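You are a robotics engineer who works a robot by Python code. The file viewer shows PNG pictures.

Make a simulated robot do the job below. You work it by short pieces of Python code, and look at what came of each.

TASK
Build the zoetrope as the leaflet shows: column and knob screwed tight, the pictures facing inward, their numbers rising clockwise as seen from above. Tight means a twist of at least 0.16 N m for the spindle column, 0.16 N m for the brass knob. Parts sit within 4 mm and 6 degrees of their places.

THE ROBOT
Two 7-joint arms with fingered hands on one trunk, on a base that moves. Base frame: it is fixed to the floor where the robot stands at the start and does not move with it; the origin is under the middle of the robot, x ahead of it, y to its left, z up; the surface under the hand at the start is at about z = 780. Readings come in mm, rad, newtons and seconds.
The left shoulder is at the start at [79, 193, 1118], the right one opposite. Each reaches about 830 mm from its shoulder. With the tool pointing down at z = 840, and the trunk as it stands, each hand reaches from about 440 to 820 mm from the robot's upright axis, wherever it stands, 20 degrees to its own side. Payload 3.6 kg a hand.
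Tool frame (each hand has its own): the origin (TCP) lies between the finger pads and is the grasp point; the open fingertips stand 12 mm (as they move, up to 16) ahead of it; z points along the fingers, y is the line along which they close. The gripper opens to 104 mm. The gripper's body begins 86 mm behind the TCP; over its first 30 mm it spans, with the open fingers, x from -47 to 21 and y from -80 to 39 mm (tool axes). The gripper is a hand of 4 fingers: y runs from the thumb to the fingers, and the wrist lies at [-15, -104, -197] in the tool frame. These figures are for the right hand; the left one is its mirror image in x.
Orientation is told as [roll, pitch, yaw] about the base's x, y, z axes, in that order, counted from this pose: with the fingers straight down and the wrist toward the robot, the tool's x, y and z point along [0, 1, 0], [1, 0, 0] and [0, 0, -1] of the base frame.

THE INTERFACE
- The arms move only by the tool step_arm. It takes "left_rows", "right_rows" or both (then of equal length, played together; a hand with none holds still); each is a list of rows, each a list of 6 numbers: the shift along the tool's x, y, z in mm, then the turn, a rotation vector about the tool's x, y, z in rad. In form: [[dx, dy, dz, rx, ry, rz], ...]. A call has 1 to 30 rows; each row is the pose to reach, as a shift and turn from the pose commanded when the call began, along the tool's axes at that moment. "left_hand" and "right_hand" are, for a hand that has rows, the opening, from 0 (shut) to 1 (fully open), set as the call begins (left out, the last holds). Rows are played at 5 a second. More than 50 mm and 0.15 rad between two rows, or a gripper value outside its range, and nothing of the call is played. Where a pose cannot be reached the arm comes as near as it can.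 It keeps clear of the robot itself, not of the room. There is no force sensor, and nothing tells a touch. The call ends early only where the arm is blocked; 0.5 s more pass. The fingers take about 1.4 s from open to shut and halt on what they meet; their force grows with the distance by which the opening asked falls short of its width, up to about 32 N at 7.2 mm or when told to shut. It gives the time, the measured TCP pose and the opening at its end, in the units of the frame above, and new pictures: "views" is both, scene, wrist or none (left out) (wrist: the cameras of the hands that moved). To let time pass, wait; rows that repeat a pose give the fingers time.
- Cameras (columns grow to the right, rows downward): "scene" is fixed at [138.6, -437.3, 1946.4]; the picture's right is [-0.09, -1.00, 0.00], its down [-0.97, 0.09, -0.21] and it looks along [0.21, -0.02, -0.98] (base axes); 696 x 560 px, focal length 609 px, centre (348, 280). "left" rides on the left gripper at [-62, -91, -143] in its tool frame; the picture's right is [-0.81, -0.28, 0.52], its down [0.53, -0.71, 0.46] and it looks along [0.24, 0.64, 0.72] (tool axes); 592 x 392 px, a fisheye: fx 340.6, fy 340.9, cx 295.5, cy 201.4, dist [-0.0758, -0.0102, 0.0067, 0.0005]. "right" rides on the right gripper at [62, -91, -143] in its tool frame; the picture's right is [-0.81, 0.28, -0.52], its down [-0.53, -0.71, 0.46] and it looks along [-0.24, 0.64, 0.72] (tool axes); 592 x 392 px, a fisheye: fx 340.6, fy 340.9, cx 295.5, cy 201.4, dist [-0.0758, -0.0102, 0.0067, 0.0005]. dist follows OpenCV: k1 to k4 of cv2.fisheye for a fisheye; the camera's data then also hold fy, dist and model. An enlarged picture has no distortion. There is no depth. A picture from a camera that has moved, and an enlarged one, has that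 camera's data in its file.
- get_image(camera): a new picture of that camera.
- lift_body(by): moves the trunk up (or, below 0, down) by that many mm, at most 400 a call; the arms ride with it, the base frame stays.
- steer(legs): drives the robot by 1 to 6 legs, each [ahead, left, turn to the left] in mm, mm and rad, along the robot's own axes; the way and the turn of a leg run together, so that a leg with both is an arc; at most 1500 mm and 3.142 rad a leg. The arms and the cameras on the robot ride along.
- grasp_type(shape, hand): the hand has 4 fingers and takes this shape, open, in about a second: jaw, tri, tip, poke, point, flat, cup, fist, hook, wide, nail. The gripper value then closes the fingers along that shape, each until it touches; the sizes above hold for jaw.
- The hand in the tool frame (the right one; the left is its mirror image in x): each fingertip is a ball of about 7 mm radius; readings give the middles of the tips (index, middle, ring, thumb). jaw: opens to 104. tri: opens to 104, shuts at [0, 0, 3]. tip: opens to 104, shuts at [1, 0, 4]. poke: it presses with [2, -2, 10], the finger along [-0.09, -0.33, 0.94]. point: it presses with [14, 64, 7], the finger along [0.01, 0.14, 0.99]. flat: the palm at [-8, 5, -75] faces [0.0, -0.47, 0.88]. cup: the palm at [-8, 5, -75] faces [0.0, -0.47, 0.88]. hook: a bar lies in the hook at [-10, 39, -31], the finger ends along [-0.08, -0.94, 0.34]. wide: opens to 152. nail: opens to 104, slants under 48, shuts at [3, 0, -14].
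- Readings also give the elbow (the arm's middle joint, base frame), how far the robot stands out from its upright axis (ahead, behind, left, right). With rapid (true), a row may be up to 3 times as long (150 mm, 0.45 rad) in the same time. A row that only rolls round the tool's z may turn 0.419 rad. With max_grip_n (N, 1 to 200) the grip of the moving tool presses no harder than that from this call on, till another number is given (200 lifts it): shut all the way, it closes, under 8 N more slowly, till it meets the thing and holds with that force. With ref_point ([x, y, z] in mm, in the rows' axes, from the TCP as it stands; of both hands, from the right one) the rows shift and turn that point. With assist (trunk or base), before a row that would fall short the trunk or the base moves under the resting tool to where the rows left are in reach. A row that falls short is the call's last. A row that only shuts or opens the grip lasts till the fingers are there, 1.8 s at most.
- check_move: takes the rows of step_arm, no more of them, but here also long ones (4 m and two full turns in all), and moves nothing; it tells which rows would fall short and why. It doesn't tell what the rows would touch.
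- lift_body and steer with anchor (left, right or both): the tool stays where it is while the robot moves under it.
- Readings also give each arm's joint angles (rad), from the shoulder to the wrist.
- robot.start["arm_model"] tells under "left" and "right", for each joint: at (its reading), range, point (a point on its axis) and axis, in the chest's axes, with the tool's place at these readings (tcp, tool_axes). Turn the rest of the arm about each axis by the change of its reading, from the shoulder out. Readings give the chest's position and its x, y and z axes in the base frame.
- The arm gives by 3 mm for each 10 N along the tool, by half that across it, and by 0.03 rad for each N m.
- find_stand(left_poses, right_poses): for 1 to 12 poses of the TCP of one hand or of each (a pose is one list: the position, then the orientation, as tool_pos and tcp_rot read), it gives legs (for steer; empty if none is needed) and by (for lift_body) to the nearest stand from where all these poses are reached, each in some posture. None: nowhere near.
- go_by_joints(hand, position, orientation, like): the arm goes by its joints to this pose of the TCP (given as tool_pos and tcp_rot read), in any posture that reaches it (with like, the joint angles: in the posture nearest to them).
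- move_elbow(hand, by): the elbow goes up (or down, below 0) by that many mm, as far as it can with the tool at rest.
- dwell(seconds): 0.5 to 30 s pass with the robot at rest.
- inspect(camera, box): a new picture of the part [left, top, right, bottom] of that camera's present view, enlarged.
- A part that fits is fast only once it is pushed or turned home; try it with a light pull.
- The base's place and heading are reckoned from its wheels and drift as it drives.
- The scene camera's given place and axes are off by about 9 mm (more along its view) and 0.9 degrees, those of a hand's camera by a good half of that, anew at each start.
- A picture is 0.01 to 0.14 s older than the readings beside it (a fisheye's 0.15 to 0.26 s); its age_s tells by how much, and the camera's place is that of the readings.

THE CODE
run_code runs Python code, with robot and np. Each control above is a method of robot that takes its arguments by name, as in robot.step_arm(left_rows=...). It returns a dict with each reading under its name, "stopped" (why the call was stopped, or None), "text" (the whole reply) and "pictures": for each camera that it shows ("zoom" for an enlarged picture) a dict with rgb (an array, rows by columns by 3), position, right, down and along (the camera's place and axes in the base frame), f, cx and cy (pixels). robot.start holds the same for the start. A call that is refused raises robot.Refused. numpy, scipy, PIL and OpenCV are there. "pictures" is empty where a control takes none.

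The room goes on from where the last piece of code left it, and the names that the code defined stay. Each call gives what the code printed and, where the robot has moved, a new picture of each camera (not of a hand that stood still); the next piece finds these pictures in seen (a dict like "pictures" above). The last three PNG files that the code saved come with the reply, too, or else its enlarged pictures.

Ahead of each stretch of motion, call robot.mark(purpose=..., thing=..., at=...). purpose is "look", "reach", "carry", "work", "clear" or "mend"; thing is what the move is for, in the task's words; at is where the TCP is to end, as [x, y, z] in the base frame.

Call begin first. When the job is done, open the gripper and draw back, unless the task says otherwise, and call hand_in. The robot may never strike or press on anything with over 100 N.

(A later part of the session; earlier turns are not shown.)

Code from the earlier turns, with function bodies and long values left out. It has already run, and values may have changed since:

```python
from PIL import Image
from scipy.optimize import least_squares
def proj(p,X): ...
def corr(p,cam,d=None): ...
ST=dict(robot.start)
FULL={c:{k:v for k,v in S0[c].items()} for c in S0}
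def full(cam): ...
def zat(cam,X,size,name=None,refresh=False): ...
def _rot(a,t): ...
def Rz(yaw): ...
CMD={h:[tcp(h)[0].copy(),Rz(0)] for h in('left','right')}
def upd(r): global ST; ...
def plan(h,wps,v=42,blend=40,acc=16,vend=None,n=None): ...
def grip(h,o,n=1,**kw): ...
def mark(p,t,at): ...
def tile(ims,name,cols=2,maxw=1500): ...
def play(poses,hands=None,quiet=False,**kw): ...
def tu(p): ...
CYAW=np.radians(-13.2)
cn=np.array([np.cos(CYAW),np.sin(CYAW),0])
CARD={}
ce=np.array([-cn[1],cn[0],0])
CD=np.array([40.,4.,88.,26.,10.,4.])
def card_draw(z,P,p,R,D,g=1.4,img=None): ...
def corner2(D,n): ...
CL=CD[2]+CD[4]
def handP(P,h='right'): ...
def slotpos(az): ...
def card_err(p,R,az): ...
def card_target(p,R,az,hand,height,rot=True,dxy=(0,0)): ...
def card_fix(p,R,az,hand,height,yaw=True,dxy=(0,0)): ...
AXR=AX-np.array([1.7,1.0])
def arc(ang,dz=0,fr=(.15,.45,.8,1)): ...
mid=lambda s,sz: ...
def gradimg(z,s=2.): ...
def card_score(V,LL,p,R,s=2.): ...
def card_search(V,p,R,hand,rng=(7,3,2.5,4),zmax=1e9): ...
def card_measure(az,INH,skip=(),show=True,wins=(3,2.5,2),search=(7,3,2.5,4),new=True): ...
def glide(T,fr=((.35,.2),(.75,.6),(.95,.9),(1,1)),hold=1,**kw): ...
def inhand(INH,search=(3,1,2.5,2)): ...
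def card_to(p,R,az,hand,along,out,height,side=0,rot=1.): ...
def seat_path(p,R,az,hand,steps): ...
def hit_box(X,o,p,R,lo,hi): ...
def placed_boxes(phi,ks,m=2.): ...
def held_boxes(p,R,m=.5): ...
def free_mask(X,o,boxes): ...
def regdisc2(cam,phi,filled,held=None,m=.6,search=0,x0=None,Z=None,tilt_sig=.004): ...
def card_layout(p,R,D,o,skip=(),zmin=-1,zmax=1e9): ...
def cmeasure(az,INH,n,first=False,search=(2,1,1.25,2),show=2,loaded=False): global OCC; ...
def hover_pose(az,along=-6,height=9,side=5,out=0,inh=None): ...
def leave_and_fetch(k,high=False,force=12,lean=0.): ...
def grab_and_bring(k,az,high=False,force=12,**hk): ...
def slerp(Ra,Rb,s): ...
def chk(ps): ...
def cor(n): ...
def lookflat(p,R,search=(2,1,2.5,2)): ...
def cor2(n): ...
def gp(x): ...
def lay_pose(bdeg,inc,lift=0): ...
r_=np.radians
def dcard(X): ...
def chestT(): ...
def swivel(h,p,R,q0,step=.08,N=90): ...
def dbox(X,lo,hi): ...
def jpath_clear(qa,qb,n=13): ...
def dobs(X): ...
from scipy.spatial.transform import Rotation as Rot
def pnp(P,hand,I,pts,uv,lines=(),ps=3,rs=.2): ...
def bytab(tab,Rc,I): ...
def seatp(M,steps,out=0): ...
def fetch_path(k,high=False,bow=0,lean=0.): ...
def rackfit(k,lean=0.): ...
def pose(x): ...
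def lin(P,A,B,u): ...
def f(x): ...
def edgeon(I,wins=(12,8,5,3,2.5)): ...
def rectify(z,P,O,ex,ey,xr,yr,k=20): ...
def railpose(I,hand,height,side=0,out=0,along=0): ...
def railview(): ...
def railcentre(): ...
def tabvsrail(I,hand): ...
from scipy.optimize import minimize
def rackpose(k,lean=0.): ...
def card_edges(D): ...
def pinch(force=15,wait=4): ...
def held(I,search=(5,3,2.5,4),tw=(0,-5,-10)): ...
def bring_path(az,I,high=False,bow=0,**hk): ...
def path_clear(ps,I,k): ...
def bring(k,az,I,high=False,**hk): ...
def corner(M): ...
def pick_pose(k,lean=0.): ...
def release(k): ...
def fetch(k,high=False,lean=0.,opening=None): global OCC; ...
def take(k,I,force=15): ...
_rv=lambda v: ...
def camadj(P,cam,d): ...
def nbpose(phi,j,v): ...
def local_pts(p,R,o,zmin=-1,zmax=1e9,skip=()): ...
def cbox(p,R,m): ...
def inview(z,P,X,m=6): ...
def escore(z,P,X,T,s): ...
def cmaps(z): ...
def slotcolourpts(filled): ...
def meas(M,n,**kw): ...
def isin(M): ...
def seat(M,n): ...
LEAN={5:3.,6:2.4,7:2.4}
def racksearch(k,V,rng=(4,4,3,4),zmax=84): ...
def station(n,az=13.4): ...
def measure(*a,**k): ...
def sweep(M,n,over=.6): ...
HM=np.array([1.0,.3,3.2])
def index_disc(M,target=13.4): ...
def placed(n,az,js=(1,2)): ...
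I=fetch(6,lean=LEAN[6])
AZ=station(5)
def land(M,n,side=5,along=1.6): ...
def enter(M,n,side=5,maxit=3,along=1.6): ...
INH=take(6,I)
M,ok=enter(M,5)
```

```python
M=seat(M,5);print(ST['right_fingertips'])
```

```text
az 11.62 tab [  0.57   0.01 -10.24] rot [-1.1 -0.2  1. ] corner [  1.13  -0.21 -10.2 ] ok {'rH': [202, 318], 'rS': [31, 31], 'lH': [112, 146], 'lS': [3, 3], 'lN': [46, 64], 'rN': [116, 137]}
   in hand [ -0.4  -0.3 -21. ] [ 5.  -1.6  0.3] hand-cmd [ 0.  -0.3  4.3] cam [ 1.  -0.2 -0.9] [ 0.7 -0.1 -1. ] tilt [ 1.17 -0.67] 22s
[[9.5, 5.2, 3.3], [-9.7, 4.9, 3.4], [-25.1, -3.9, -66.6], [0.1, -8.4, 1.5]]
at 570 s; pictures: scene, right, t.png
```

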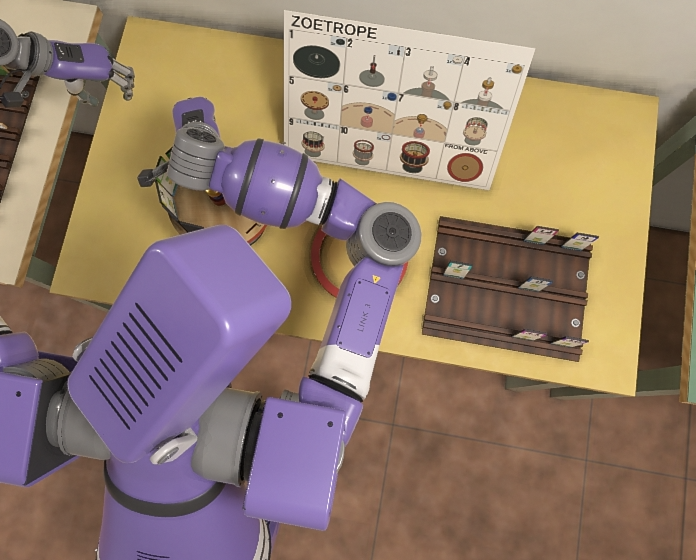

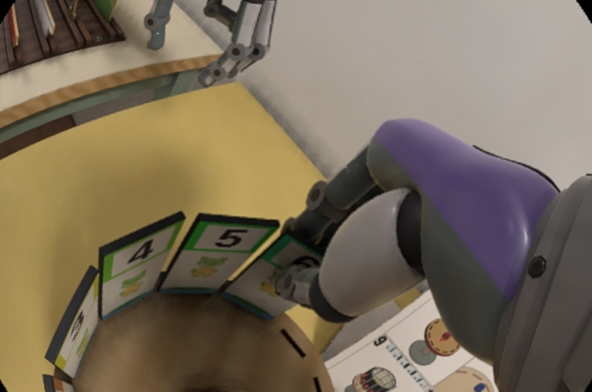

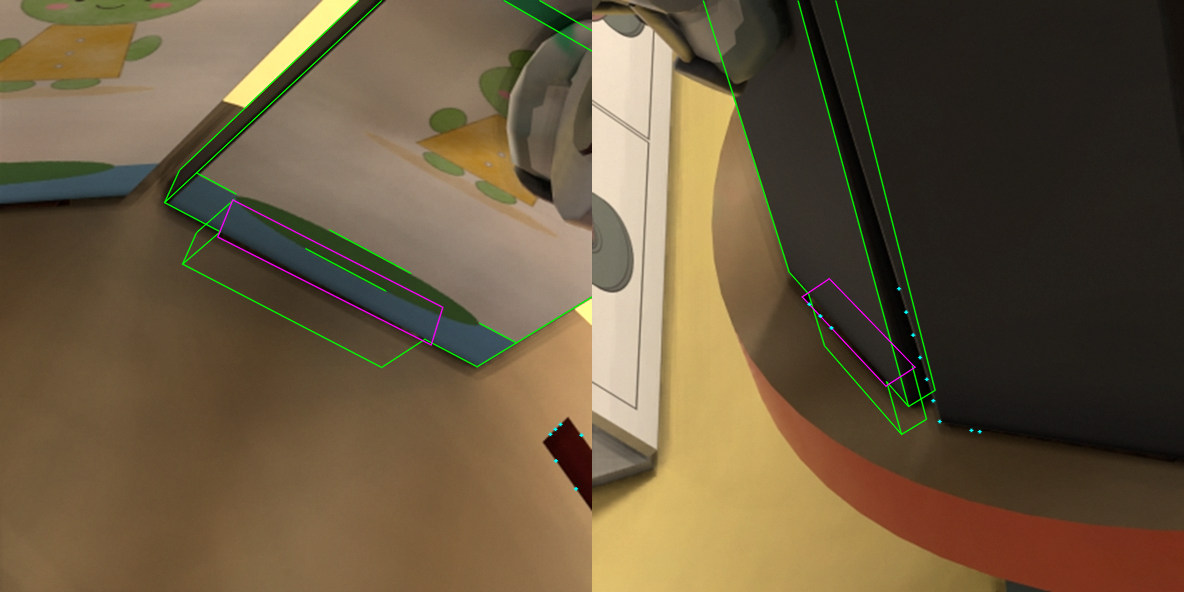

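```python
INH0=(np.array([.3,1.2,-28.]),Rot.from_rotvec(np.radians([6.3,0,0])).as_matrix())
def pick_pose(k,lean=0.):
    Rc=Rz(CYAW)@_rot((1,0,0),np.radians(lean));Rh=Rc@INH0[1].T;return CARD[k]-Rh@INH0[0]-[0,0,3.2]-cn*1.8+ce*.3,Rh
HB=[((9,5,3),9),((-9,5,3),9),((0,-9,2),9),((9,20,-22),10),((-9,20,-22),10),((0,-28,-22),12),((9,40,-50),12),((-9,40,-50),12),((-27,35,-45),13),((-25,-5,-55),9),((3,-45,-55),20),((0,0,-100),42),((62,-91,-143),30)]
def drum_gap(ps,n,az,I=None,opening=0.):
    """least gap between hand (and held card) and the n standing cards"""
    B=[nbpose(az,j,np.zeros(6)) for j in range(1,n+1)];best=(1e9,None)
    for i,((pa,Ra),(pb,Rb)) in enumerate(zip([tuple(CMD['right'])]+ps[:-1],ps)):
        for s in(.33,.66,1):
            p=pa+(pb-pa)*s+HM;pts=[(p+Rb@(np.array(c)+[0,np.sign(c[1])*opening*(1 if c[2]>-10 else .6 if c[2]>-30 else 0),0]),r) for c,r in HB]
            if I is not None: pts+=[(p+Rb@(I[0]+I[1]@[sx*19.7 if zz<90 else sx*12.9,0,zz]),2) for sx in(-1,-.5,0,.5,1) for zz in(0,30,60,89,CL)]
            for j,(tp,Rc) in enumerate(B):
                for X,r in pts:
                    q=Rc.T@(X-tp);d=np.linalg.norm(np.maximum(np.abs(q-[0,0,45])-[19.7,2,45],0))-r
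                    if d<best[0]: best=(round(d,1),'row %d of %d, neighbour %d'%(i+1,len(ps),j+1))
    return best
index_disc(M);release(6)
I=fetch(7,lean=LEAN[7]);AZ=station(6);placed(6,AZ);tile([rackpose.im]+placed.ims,'u',3)
```

```text
elbow [-5.4, -658.2, 1132.9] rows 18
card 7 off [ 0.  -0.9 -1.4] rot [2.56 0.08 0.31] (np.int64(174), 184, 249) in hand [ -0.1    1.06 -27.46] [6.05 0.31 0.76]
disc [ 535.54 -206.08  897.79] [ 0.17  0.05 14.94] (40, 40)
standing cards (lean, side, along, down) {1: array([-0.3,  0.3,  0. ,  0.2]), 2: array([-0.3, -0. , -0. ,  0. ])}
tile scale 0.8446
at 577 s; pictures: scene, right, u.png
```

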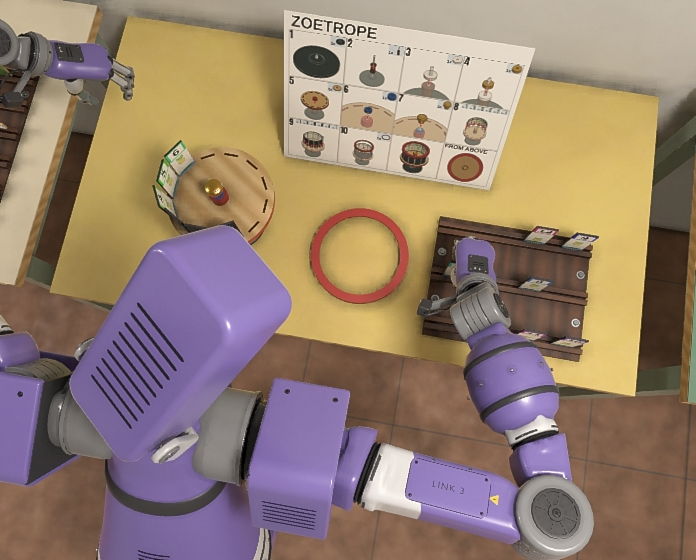

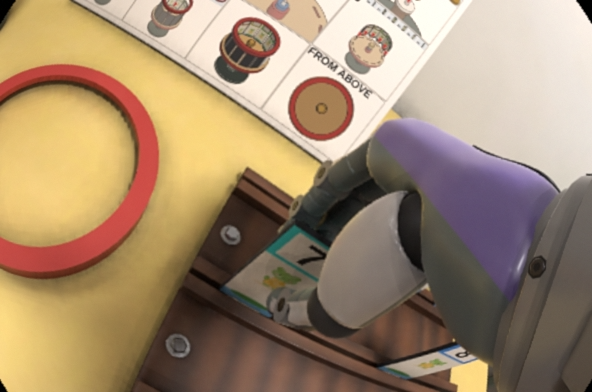

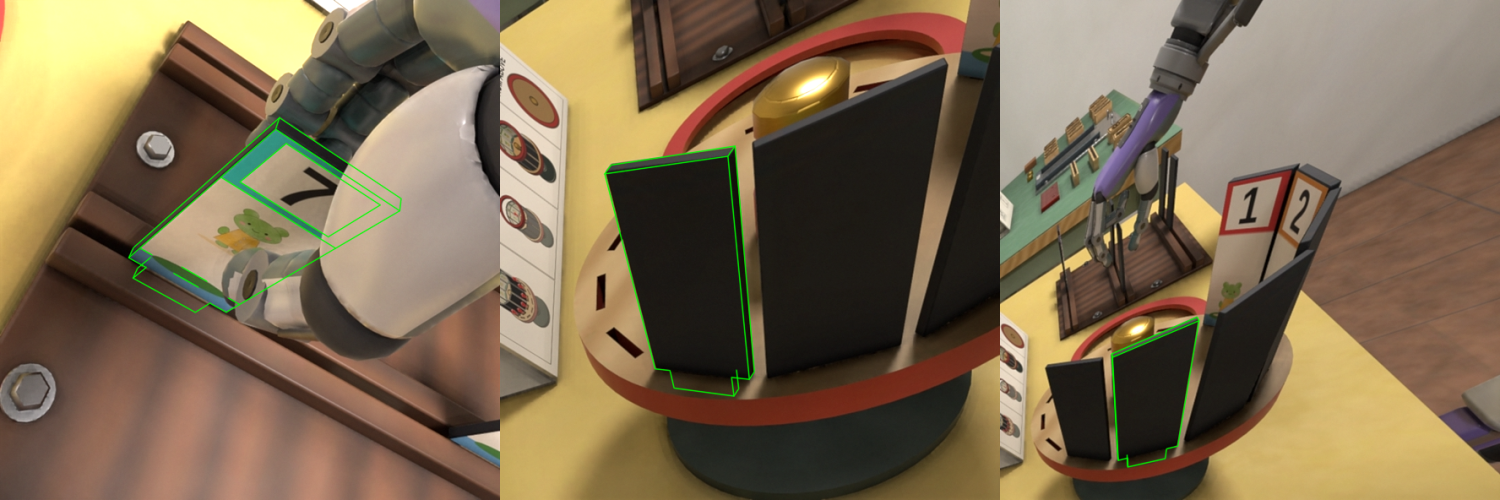

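```python
def bring(k,az,I,high=False,**hk):
    b0={2:50,5:90}.get(k,0)
    for bow in(b0,b0+40,b0+80):
        ps=bring_path(az,I,high,bow,**hk)
        if chk(ps).startswith('every'): break
    else: raise Exception(chk(ps))
    g=path_clear(ps,I,k);g2=drum_gap(ps[:-4],k-1,az,I);g3=drum_gap(ps,k-1,az,I);print('bow',bow,'rows',len(ps),'gap to rack cards',round(g,1),'to standing cards',g2,g3);assert g>18 and g2[0]>2
    mark('carry','card %d'%k,ps[-1][0]);play({'right':ps},quiet=True);print(ST['right_fingertips'],ST['right_elbow'])
INH=take(7,I,force=17)
bring(7,AZ,INH,along=0,height=5,side=5)
M=measure(AZ,INH,6,search=(4,3,2.5,4))
mark('work','card 7',CMD['right'][0]+[0,2,-15])
M,ok=enter(M,6);print(ok)
```

```text
closed  [[8.8, 6.0, 3.4], [-8.5, 4.3, 4.6], [-25.3, -6.5, -56.9], [0.2, -9.3, 3.0]]
settled [[8.4, 4.5, 4.2], [-14.5, 4.0, 4.5], [-25.2, -7.0, -62.1], [-1.2, -9.0, 3.1]]
lifted  [[7.4, 5.9, 3.4], [-14.0, 3.8, 3.6], [-25.0, -3.7, -65.9], [0.4, -8.8, 3.3]]
in hand [ -0.37   2.85 -28.87] [ 7.94 -0.61  1.64] (np.int64(87), 109, 291)
Traceback (most recent call last):
  File "code305", line 9, in <module>
    INH=take(7,I,force=17)
  File "code286", line 5, in take
    assert held.q[0]>130 and abs(rv[2])<7 and I2[0][2]<-18,'grip not as expected'
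           ^^^^^^^^^^^^^^^^^^^^^^^^^^^^^^^^^^^^^^^^^^^^^^^
AssertionError: grip not as expected
at 580 s; pictures: scene, right, 2518_zoom.png
```

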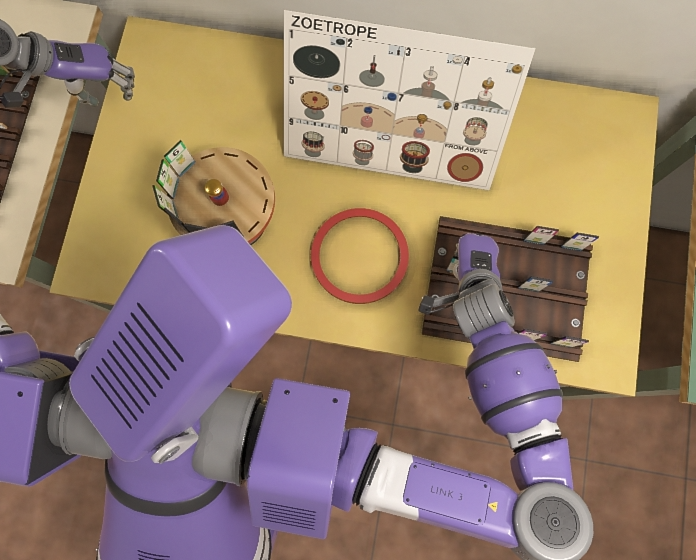

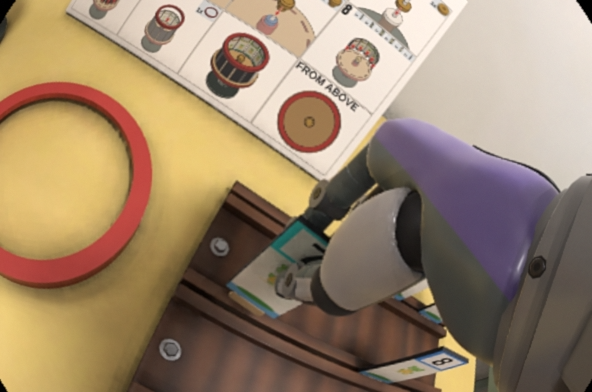

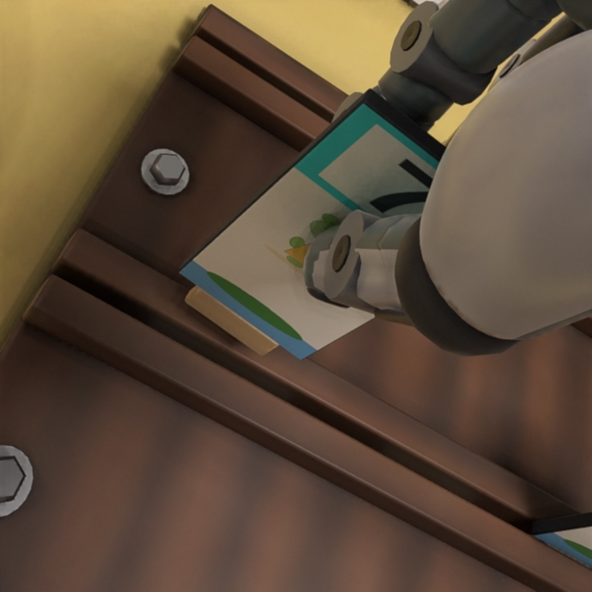

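```python
INH=held(I,tw=(5,9,13));Image.fromarray(held.im).save('u.png')
```

```text
in hand [ -0.47   0.82 -29.62] [ 4.32 -1.58  7.9 ] (np.int64(168), 182, 290)
at 580 s; pictures: u.png
```

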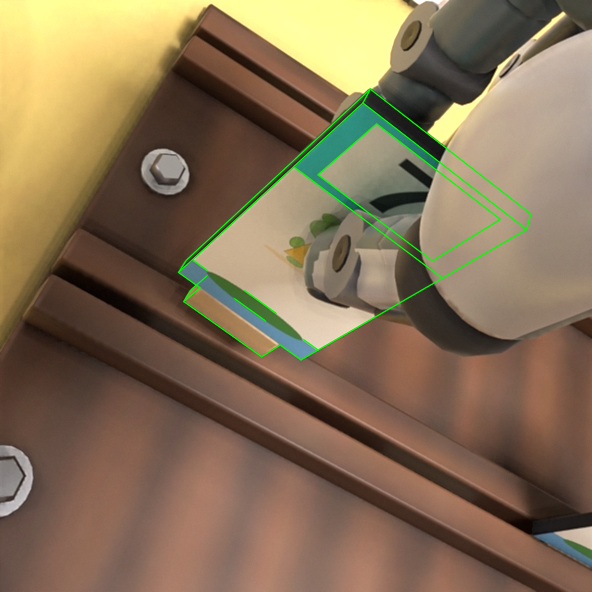

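```python
upd(robot.dwell(seconds=1.0));print(ST['right_fingertips'])
INH=held(INH,tw=(0,-4,-8,4));Image.fromarray(held.im).save('u.png')
```

```text
[[9.4, 2.2, 2.9], [-9.2, 6.9, 4.8], [-25.0, -3.7, -65.9], [-4.3, -7.5, 2.9]]
in hand [ -0.65  -4.66 -34.78] [-0.87  0.16 -7.32] (np.int64(124), 135, 288)
at 581 s; pictures: scene, u.png
```

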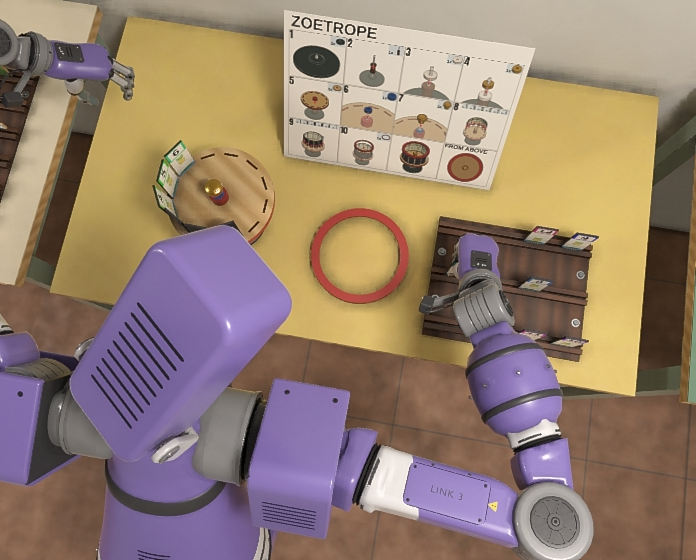

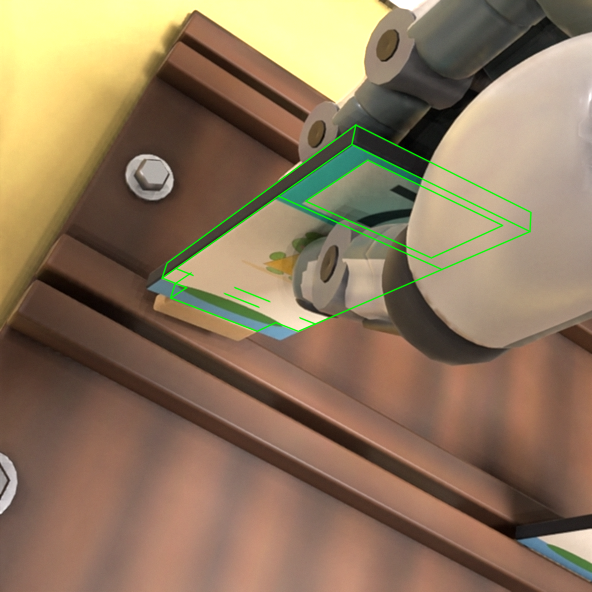

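```python
grip('right',0,n=5,max_grip_n=14,quiet=True);print(ST['right_fingertips'])
INH=held((np.array([-.5,.8,-29.5]),Rot.from_rotvec(np.radians([5,0,-3])).as_matrix()),tw=(0,-5,5,-10));Image.fromarray(held.im).save('u.png')
```

```text
[[7.9, 2.4, 4.4], [-7.8, 5.5, 4.9], [-25.0, -3.7, -65.9], [-2.8, -8.6, 2.5]]
in hand [ -2.65   2.32 -30.24] [  7.3   -0.07 -11.5 ] (np.int64(174), 186, 290)
at 582 s; pictures: scene, u.png
```

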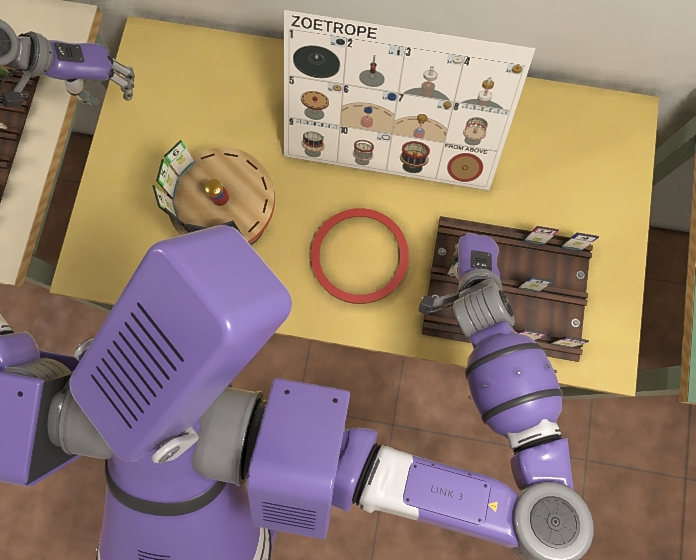

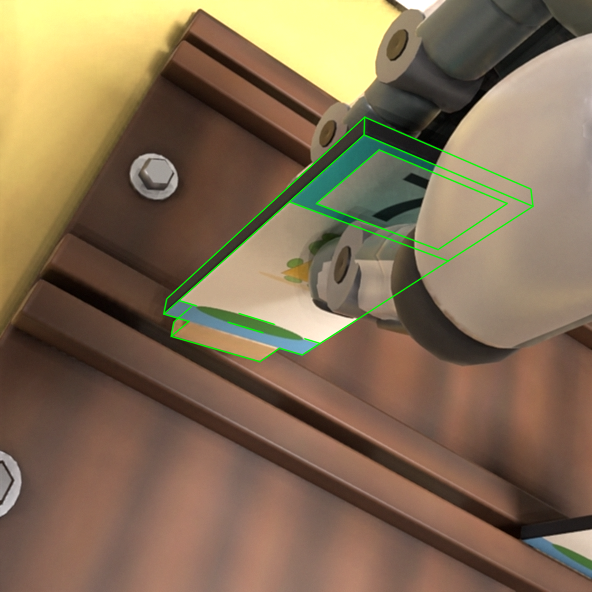

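```python
Ib=(INH[0],Rot.from_rotvec(np.radians([7,0,-9])).as_matrix())
bring(7,AZ,Ib,along=-3,height=7,side=5)
INH=held(INH,tw=(0,4,8,12,-4))
M=measure(AZ,INH,6,search=(2,2,1.25,2))
```

```text
bow 0 rows 19 gap to rack cards 101.6 to standing cards (np.float64(49.0), 'row 15 of 15, neighbour 1') (np.float64(7.2), 'row 18 of 19, neighbour 1')
[[8.2, 0.9, 3.2], [-8.3, 5.2, 3.1], [-25.0, -3.7, -65.9], [-5.0, -3.2, 0.6]] [382.5, -484.8, 1072.8]
in hand [ -4.07   8.65 -31.92] [ 13.8   -0.11 -15.03] (np.int64(116), 133, 291)
az 14.80 tab [-6.23 -5.78  8.97] rot [ 7.1  4.6 -7. ] corner [-5.54 -4.27  7.84] POOR {'rH': [143, 391], 'rS': [73, 75], 'lH': [37, 232], 'lS': [24, 26], 'lN': [58, 73], 'rN': [124, 152]}
   in hand [ -4.4   9.2 -31.3] [ 14.   -0.  -15.3] hand-cmd [1.8 1.7 2.2] cam [ 1.6 -0.5 -0.9] [ 0.8 -0.1  0.2] tilt [-0.01  0.01] 22s
at 586 s; pictures: scene, right, t.png
```

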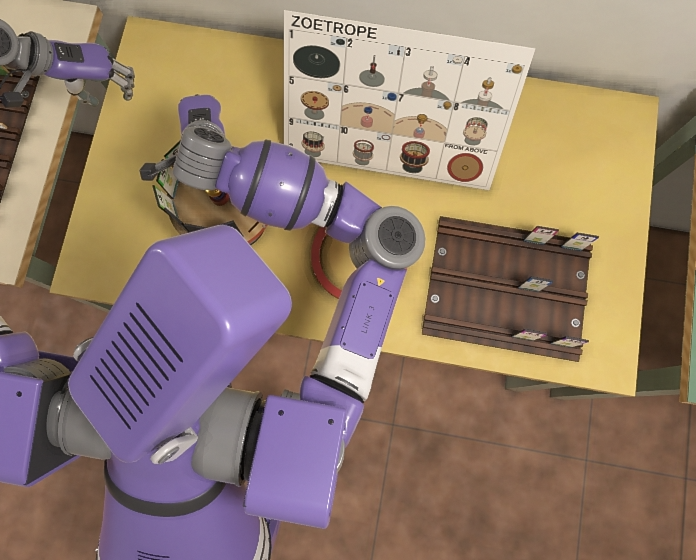

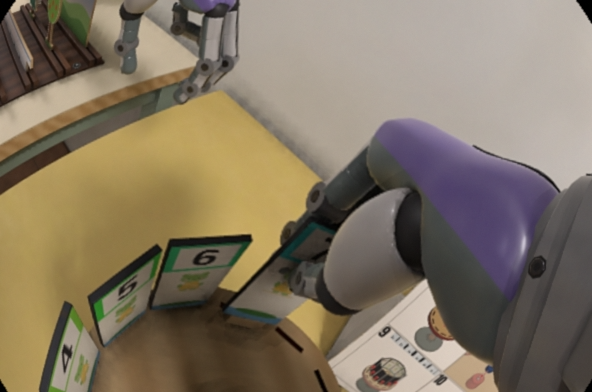

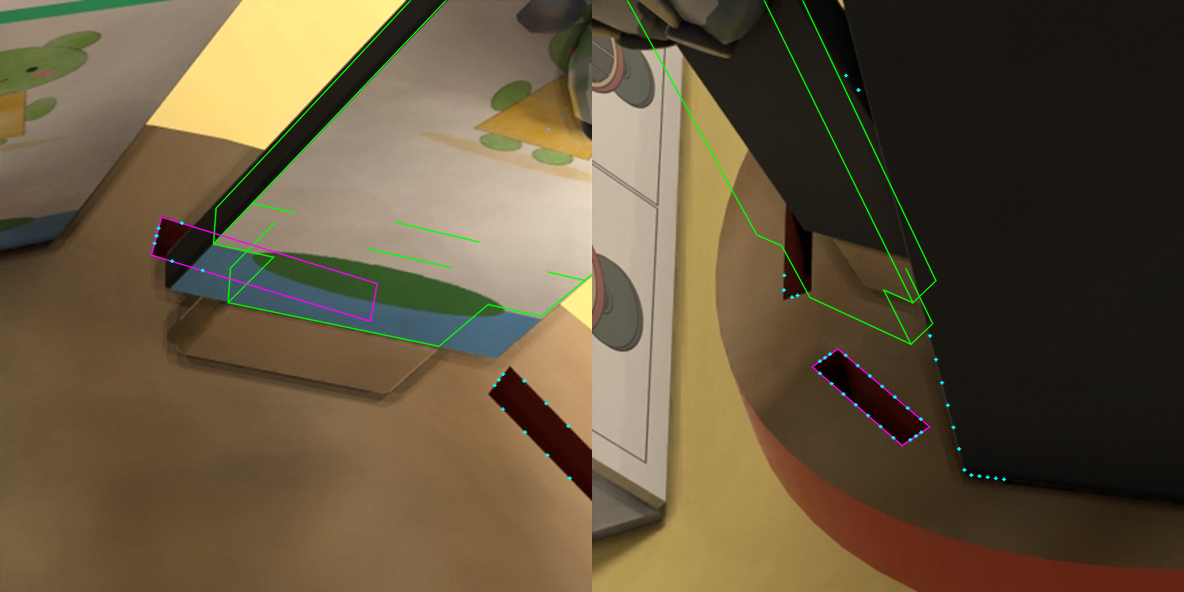

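```python
def Iof(lean,side,tw,depth=30,y=-1.,x=-3):
    Rc=Rot.from_rotvec(np.radians([lean,side,tw])).as_matrix();return np.array([x,y,3.])-Rc@[0,0,depth+3],Rc
INH=held(Iof(20,0,-15),search=(6,3,2.5,4),tw=(0,-5,5,-10));im0=held.im
M=measure(AZ,INH,6,search=(2,2,1.25,2),show=False);tile([im0,measure.ims[1],measure.ims[2],measure.ims[3]],'t',2)
```

```text
in hand [ -4.39   9.85 -29.88] [ 18.57   2.99 -16.84] (np.int64(177), 192, 291)
az 14.84 tab [ -1.51 -12.73   9.45] rot [11.5  8.3 -9.1] corner [ -0.67 -10.9    7.42] ok {'rH': [237, 391], 'rS': [71, 71], 'lH': [90, 156], 'lS': [32, 32], 'lN': [54, 74], 'rN': [129, 152]}
   in hand [ -4.6  10.2 -29.4] [ 18.7   3.1 -16.8] hand-cmd [1.9 1.4 2.6] cam [ 1.6 -0.4 -1. ] [ 0.7 -0.2  0.7] tilt [-0.07  0.05] 23s
at 586 s; pictures: t.png
```

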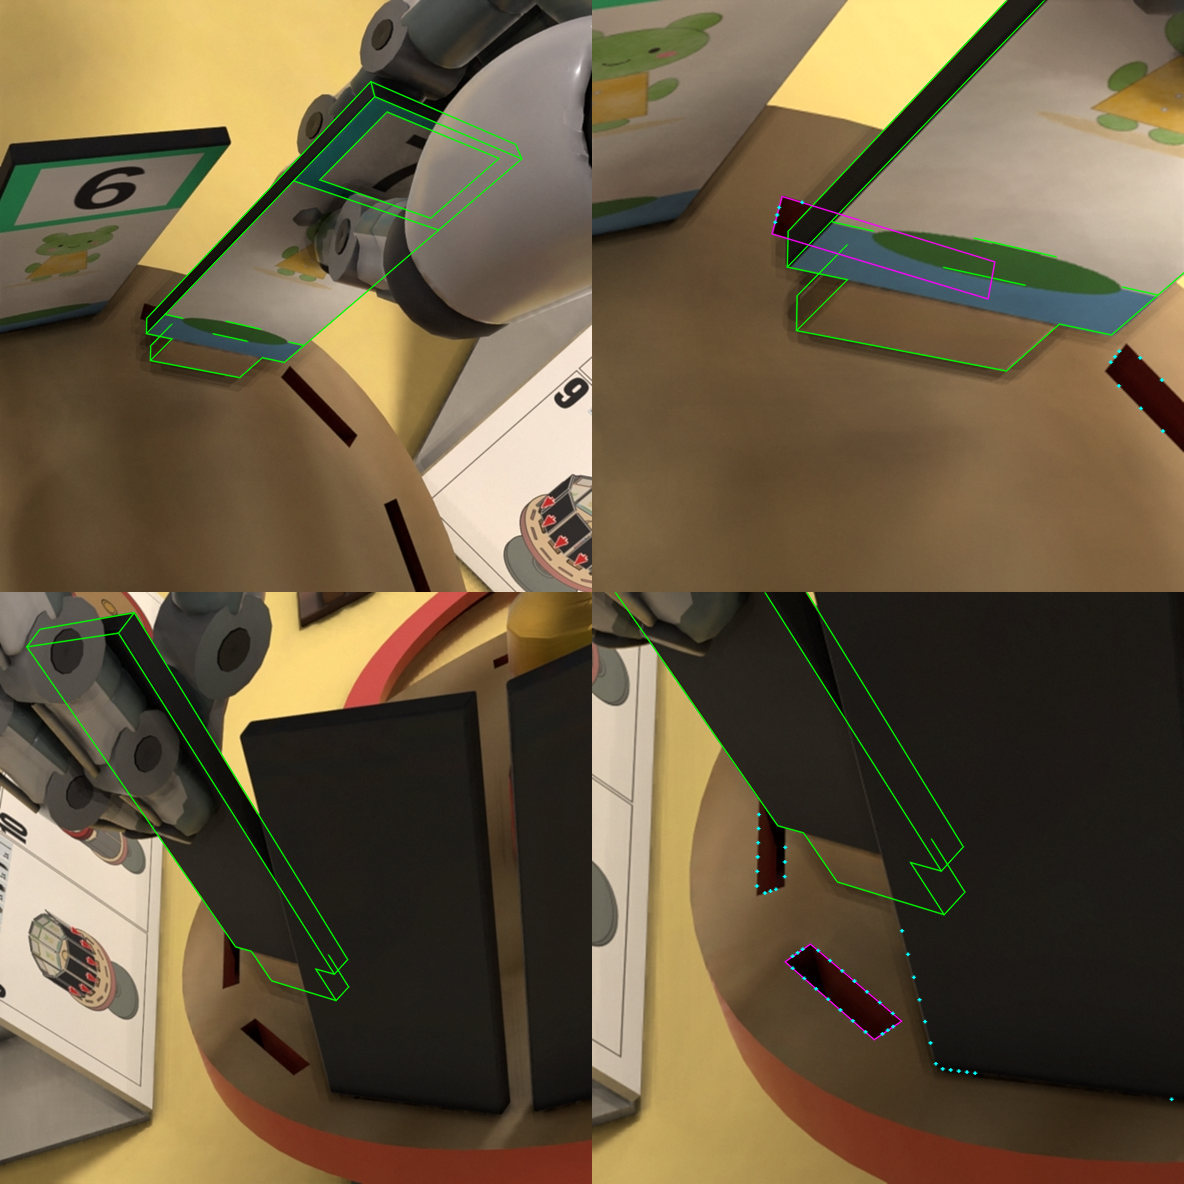

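```python
T=card_to(M['p'],M['R'],M['az'],M['hand'],.8,0,3.2,side=5)
ps=plan('right',[T],v=24,acc=10,vend=5);ps+=[ps[-1]];print(len(ps),chk(ps),drum_gap(ps,6,M['az'],M['inh']))
mark('work','card 7',T[0]-[0,0,14]);play({'right':ps});print(ST['right_fingertips'])
INH=held(M['inh'],search=(6,3,2.5,4),tw=(0,-5,5,10));M=measure(M['az'],INH,6,NB=M['NB'],search=(2,1,1.25,2))
```

```text
7 every row is in reach (np.float64(3.7), 'row 4 of 7, neighbour 1')
right t 588.0 pos [ 617.7 -186.7  968.3] rpy [  4.9 -17.9  -4. ] meas-cmd [0.08 1.18 0.29] mrad [-3.5 -3.1  2.5] w 0.1
[[9.0, 4.6, 3.6], [-9.1, -0.5, 1.8], [-25.0, -3.7, -65.9], [6.0, -4.6, 2.2]]
in hand [  4.25  11.53 -31.71] [ 22.13   0.28 -18.25] (np.int64(67), 92, 291)
az 14.71 tab [ 3.66 -4.39  7.23] rot [ 3.6  2.  -1.2] corner [ 4.22 -4.13  6.78] POOR {'rH': [82, 361], 'rS': [67, 67], 'lH': [15, 185], 'lS': [20, 28], 'lN': [50, 73], 'rN': [80, 93]}
   in hand [  4.5  11.1 -32.1] [ 22.   -0.1 -18.3] hand-cmd [1.4 0.7 3.1] cam [-0.6  0.4  0.4] [-0.6  0.4  0.5] tilt [-0.01  0.  ] 19s
at 588 s; pictures: scene, right, t.png
```

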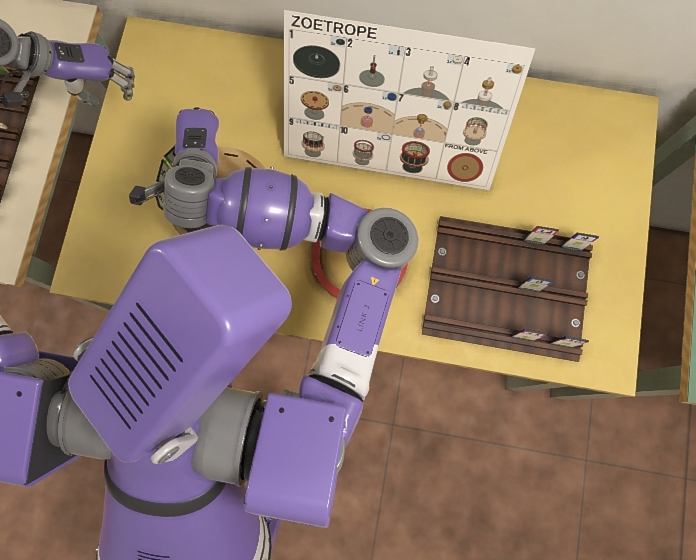

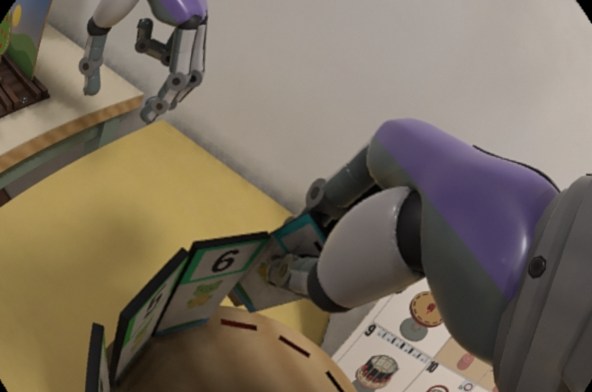

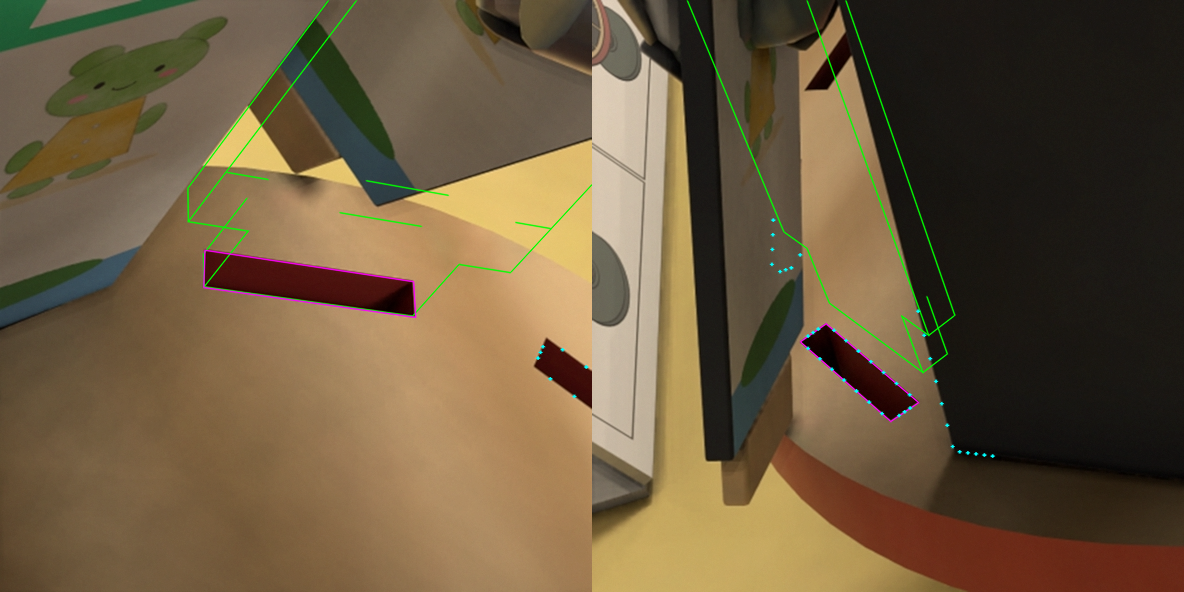

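```python
best=None
for lean,tw in((0,25),(5,35),(-3,15)):
    I_=held(Iof(lean,0,tw,depth=29,y=0,x=3),search=(6,3,5,4),tw=(0,8))
    if best is None or held.q[0]>best[0]: best=(held.q[0],I_,held.im)
    if held.q[0]>150: break
INH=best[1];M=measure(M['az'],INH,6,NB=M['NB'],search=(2,1,1.25,2),show=False);tile([best[2],measure.ims[1],measure.ims[2],measure.ims[3]],'t',2)
for t in ST['right_fingertips']: print(M['inh'][1].T@(np.array(t)-M['inh'][0]))
```

```text
in hand [  5.38   5.63 -24.6 ] [ 6.27 -1.08 29.77] (np.int64(74), 88, 259)
in hand [  6.06   0.75 -28.08] [ 3.4   1.76 33.93] (np.int64(47), 69, 259)
in hand [  6.84   1.93 -28.5 ] [ 1.84 -1.09 24.74] (np.int64(44), 65, 259)
az 14.83 tab [ 4.4  20.47  0.13] rot [-10.7   5.9  47. ] corner [ 9.11 11.23 -1.97] POOR {'rH': [58, 243], 'rS': [91, 91], 'lH': [88, 356], 'lS': [20, 23], 'lN': [53, 73], 'rN': [81, 93]}
   in hand [  5.4   5.8 -24.6] [ 6.5 -1.4 29.9] hand-cmd [1.5 0.9 2.9] cam [-0.8  0.5  0.7] [-0.5  0.3  0.3] tilt [0.04 0.02] 18s
[ 3.97  0.08 28.15]
[-14.35   4.52  26.85]
[-33.26   2.79 -40.13]
[-3.27 -6.49 27.8 ]
at 588 s; pictures: t.png
```

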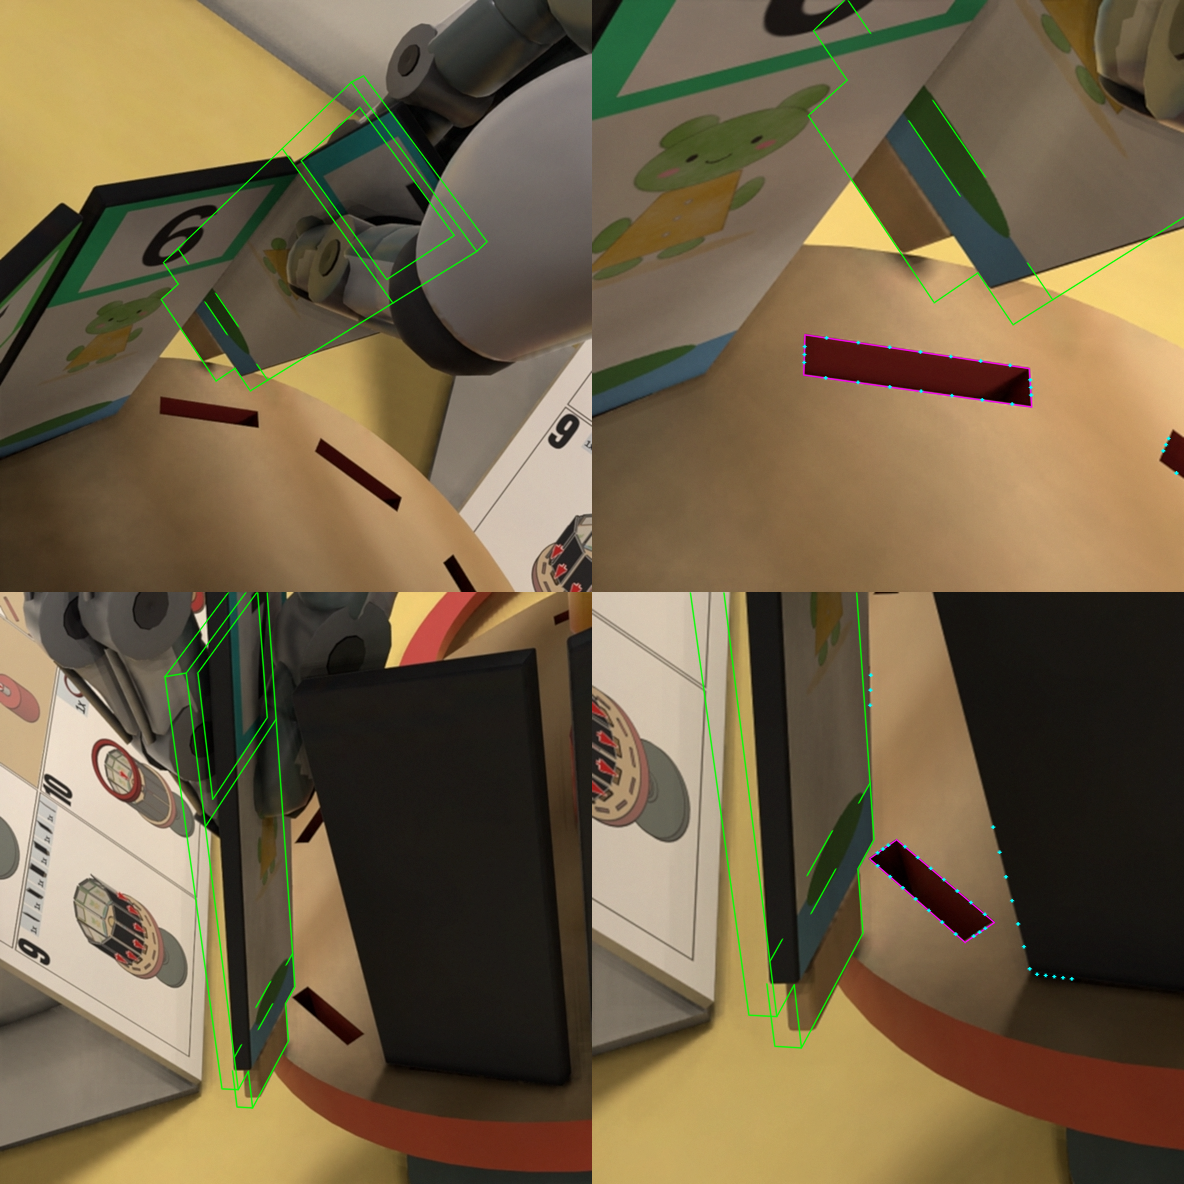

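```python
def views_like(I,phi):
    h=handP(camadj(corr(FULL['right'],'right'),'right',np.zeros(6)));p=h[0]+h[1]@I[0];R=h[1]@I[1];S=slotpos(phi);tb=p+R@[0,0,CL-5];tb=(tb+S)/2 if tb[2]<925 else tb
    return [zat('right',p+R@[0,0,48],110),zat('right',tb,58),zat('left',tb+[0,0,35],110),zat('left',tb,70)]
Zs=views_like(INH,r_(14.71));Ps=[camadj(corr(z,z['cam']),z['cam'],M['D'][z['cam']]) for z in Zs]
obs=[(1,(-19.72,-2,89.4),(399,288)),(1,(-12.9,-2,100.4),(314,252)),(1,(-12.9,-2,89.4),(359,236)),(0,(19.72,-2,0),(391,110)),(0,(19.72,-2,26.9),(302,158)),(3,(19.72,-2,89.4),(207,391)),(3,(19.72,2,89.4),(180,391)),(3,(12.9,-2,100.4),(222,439)),(3,(12.9,2,100.4),(197,438))]
f=lambda x:np.concatenate([proj(Ps[v],M['p']+x[:3]+_rv(x[3:])@M['R']@np.array(X))-uv for v,X,uv in obs])
s=least_squares(f,np.zeros(6),loss='soft_l1',f_scale=3);print(s.fun.round(0));h=M['hand'];p,R=M['p']+s.x[:3],_rv(s.x[3:])@M['R']
INH=(h[1].T@(p-h[0]),h[1].T@R);print(INH[0],np.degrees(Rot.from_matrix(INH[1]).as_rotvec()))
M=measure(M['az'],INH,6,NB=M['NB'],search=None,show=False);tile(measure.ims[:4],'t',2)
for t in ST['right_fingertips']: print(M['inh'][1].T@(np.array(t)-M['inh'][0]))
```

```text
[-2. -1. -0.  0.  2.  0. -0. -2.  1.  4.  3.  1.  0.  0. -0. -1. -4. -1.]
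[  3.45  -5.76 -31.38] [ 0.66  5.64 24.73]
az 14.85 tab [11.38 21.45  7.  ] rot [-17.   12.2  40.2] corner [15.21 13.7   3.26] POOR {'rH': [61, 250], 'rS': [90, 90], 'lH': [106, 307], 'lS': [23, 23], 'lN': [53, 70], 'rN': [75, 87]}
   in hand [  1.9  -4.4 -30.5] [ 1.6  6.4 24.1] hand-cmd [1.3 0.7 3.2] cam [-0.4  0.4  0.2] [-0.6  0.2  0.6] tilt [-0.08 -0.03] 19s
[ 6.61  6.98 34.7 ]
[-11.71   9.59  30.87]
[-20.5    9.79 -38.19]
[ 0.26 -0.26 33.  ]
at 588 s; pictures: t.png
```

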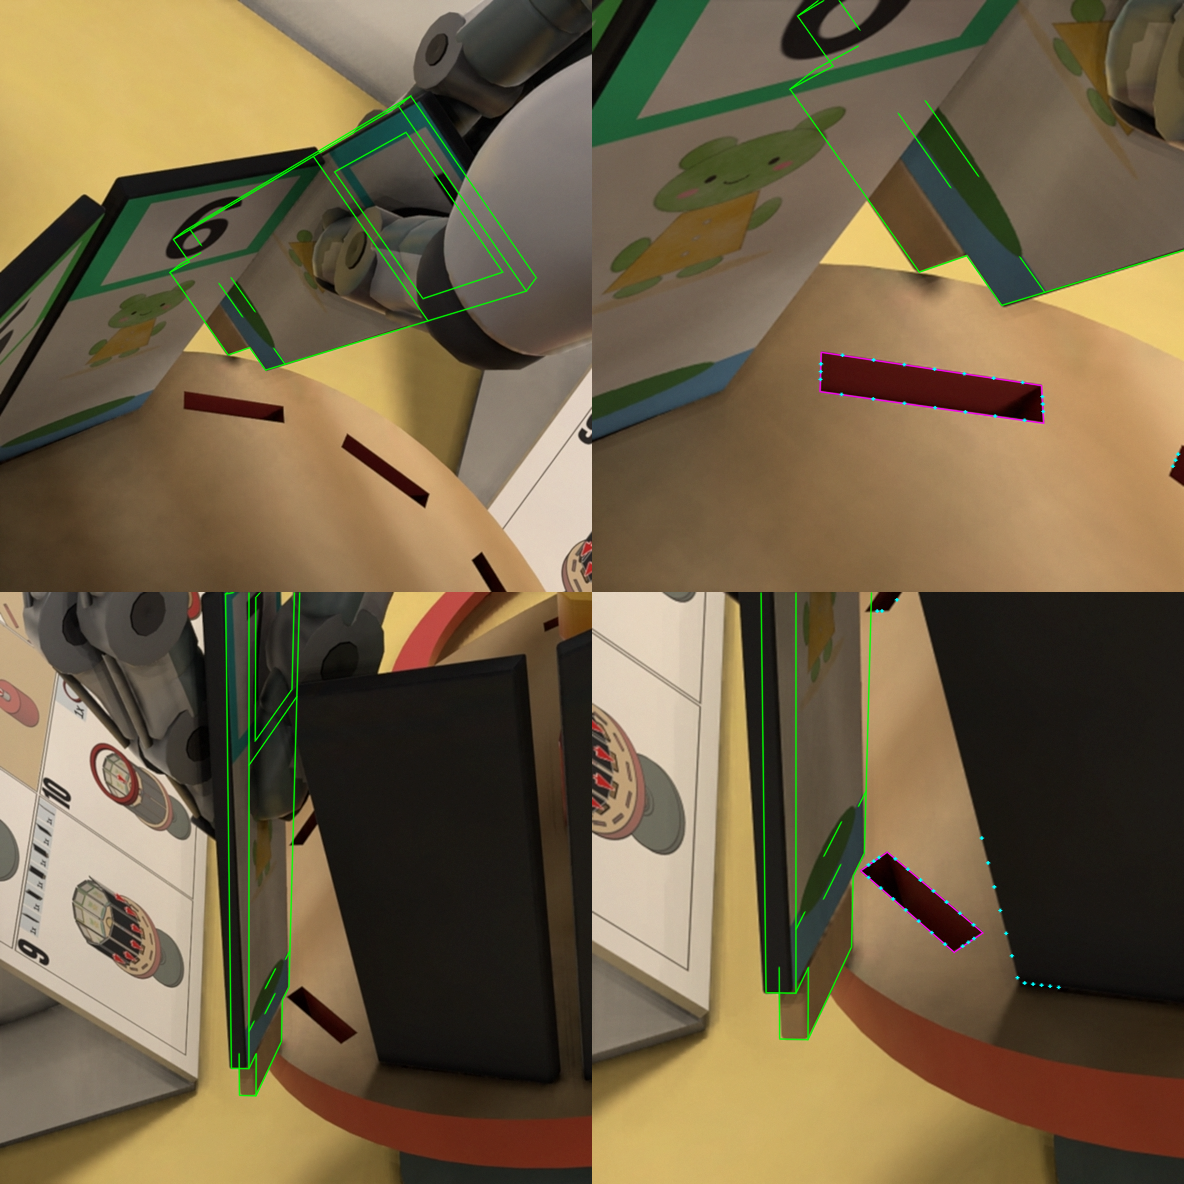

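```python
tab=M['p']+M['R']@[0,0,CL-8];R=M['R']@_rot((1,0,0),r_(2.9));p=tab-R@[0,0,CL-8];h=M['hand'];INH=(h[1].T@(p-h[0]),h[1].T@R)
M2=measure(M['az'],INH,6,NB=M['NB'],search=None,show=False);tile(measure.ims[:4],'t',2)
for t in ST['right_fingertips']: print(M2['inh'][1].T@(np.array(t)-M2['inh'][0]))
```

```text
az 14.76 tab [12.8  19.61  9.9 ] rot [-16.   13.9  40.6] corner [16.78 11.83  5.89] POOR {'rH': [136, 259], 'rS': [90, 90], 'lH': [89, 309], 'lS': [18, 18], 'lN': [53, 68], 'rN': [75, 86]}
   in hand [  0.1  -3.8 -33.5] [ 2.9  7.8 24.9] hand-cmd [1.2 0.6 3.1] cam [-0.4  0.2  0. ] [-0.6  0.2  0.3] tilt [-0.05  0.05] 18s
[ 7.07  6.86 37.86]
[-11.13   9.62  33.6 ]
[-18.61   7.99 -35.59]
[ 0.66 -0.34 36.23]
at 588 s; pictures: t.png
```

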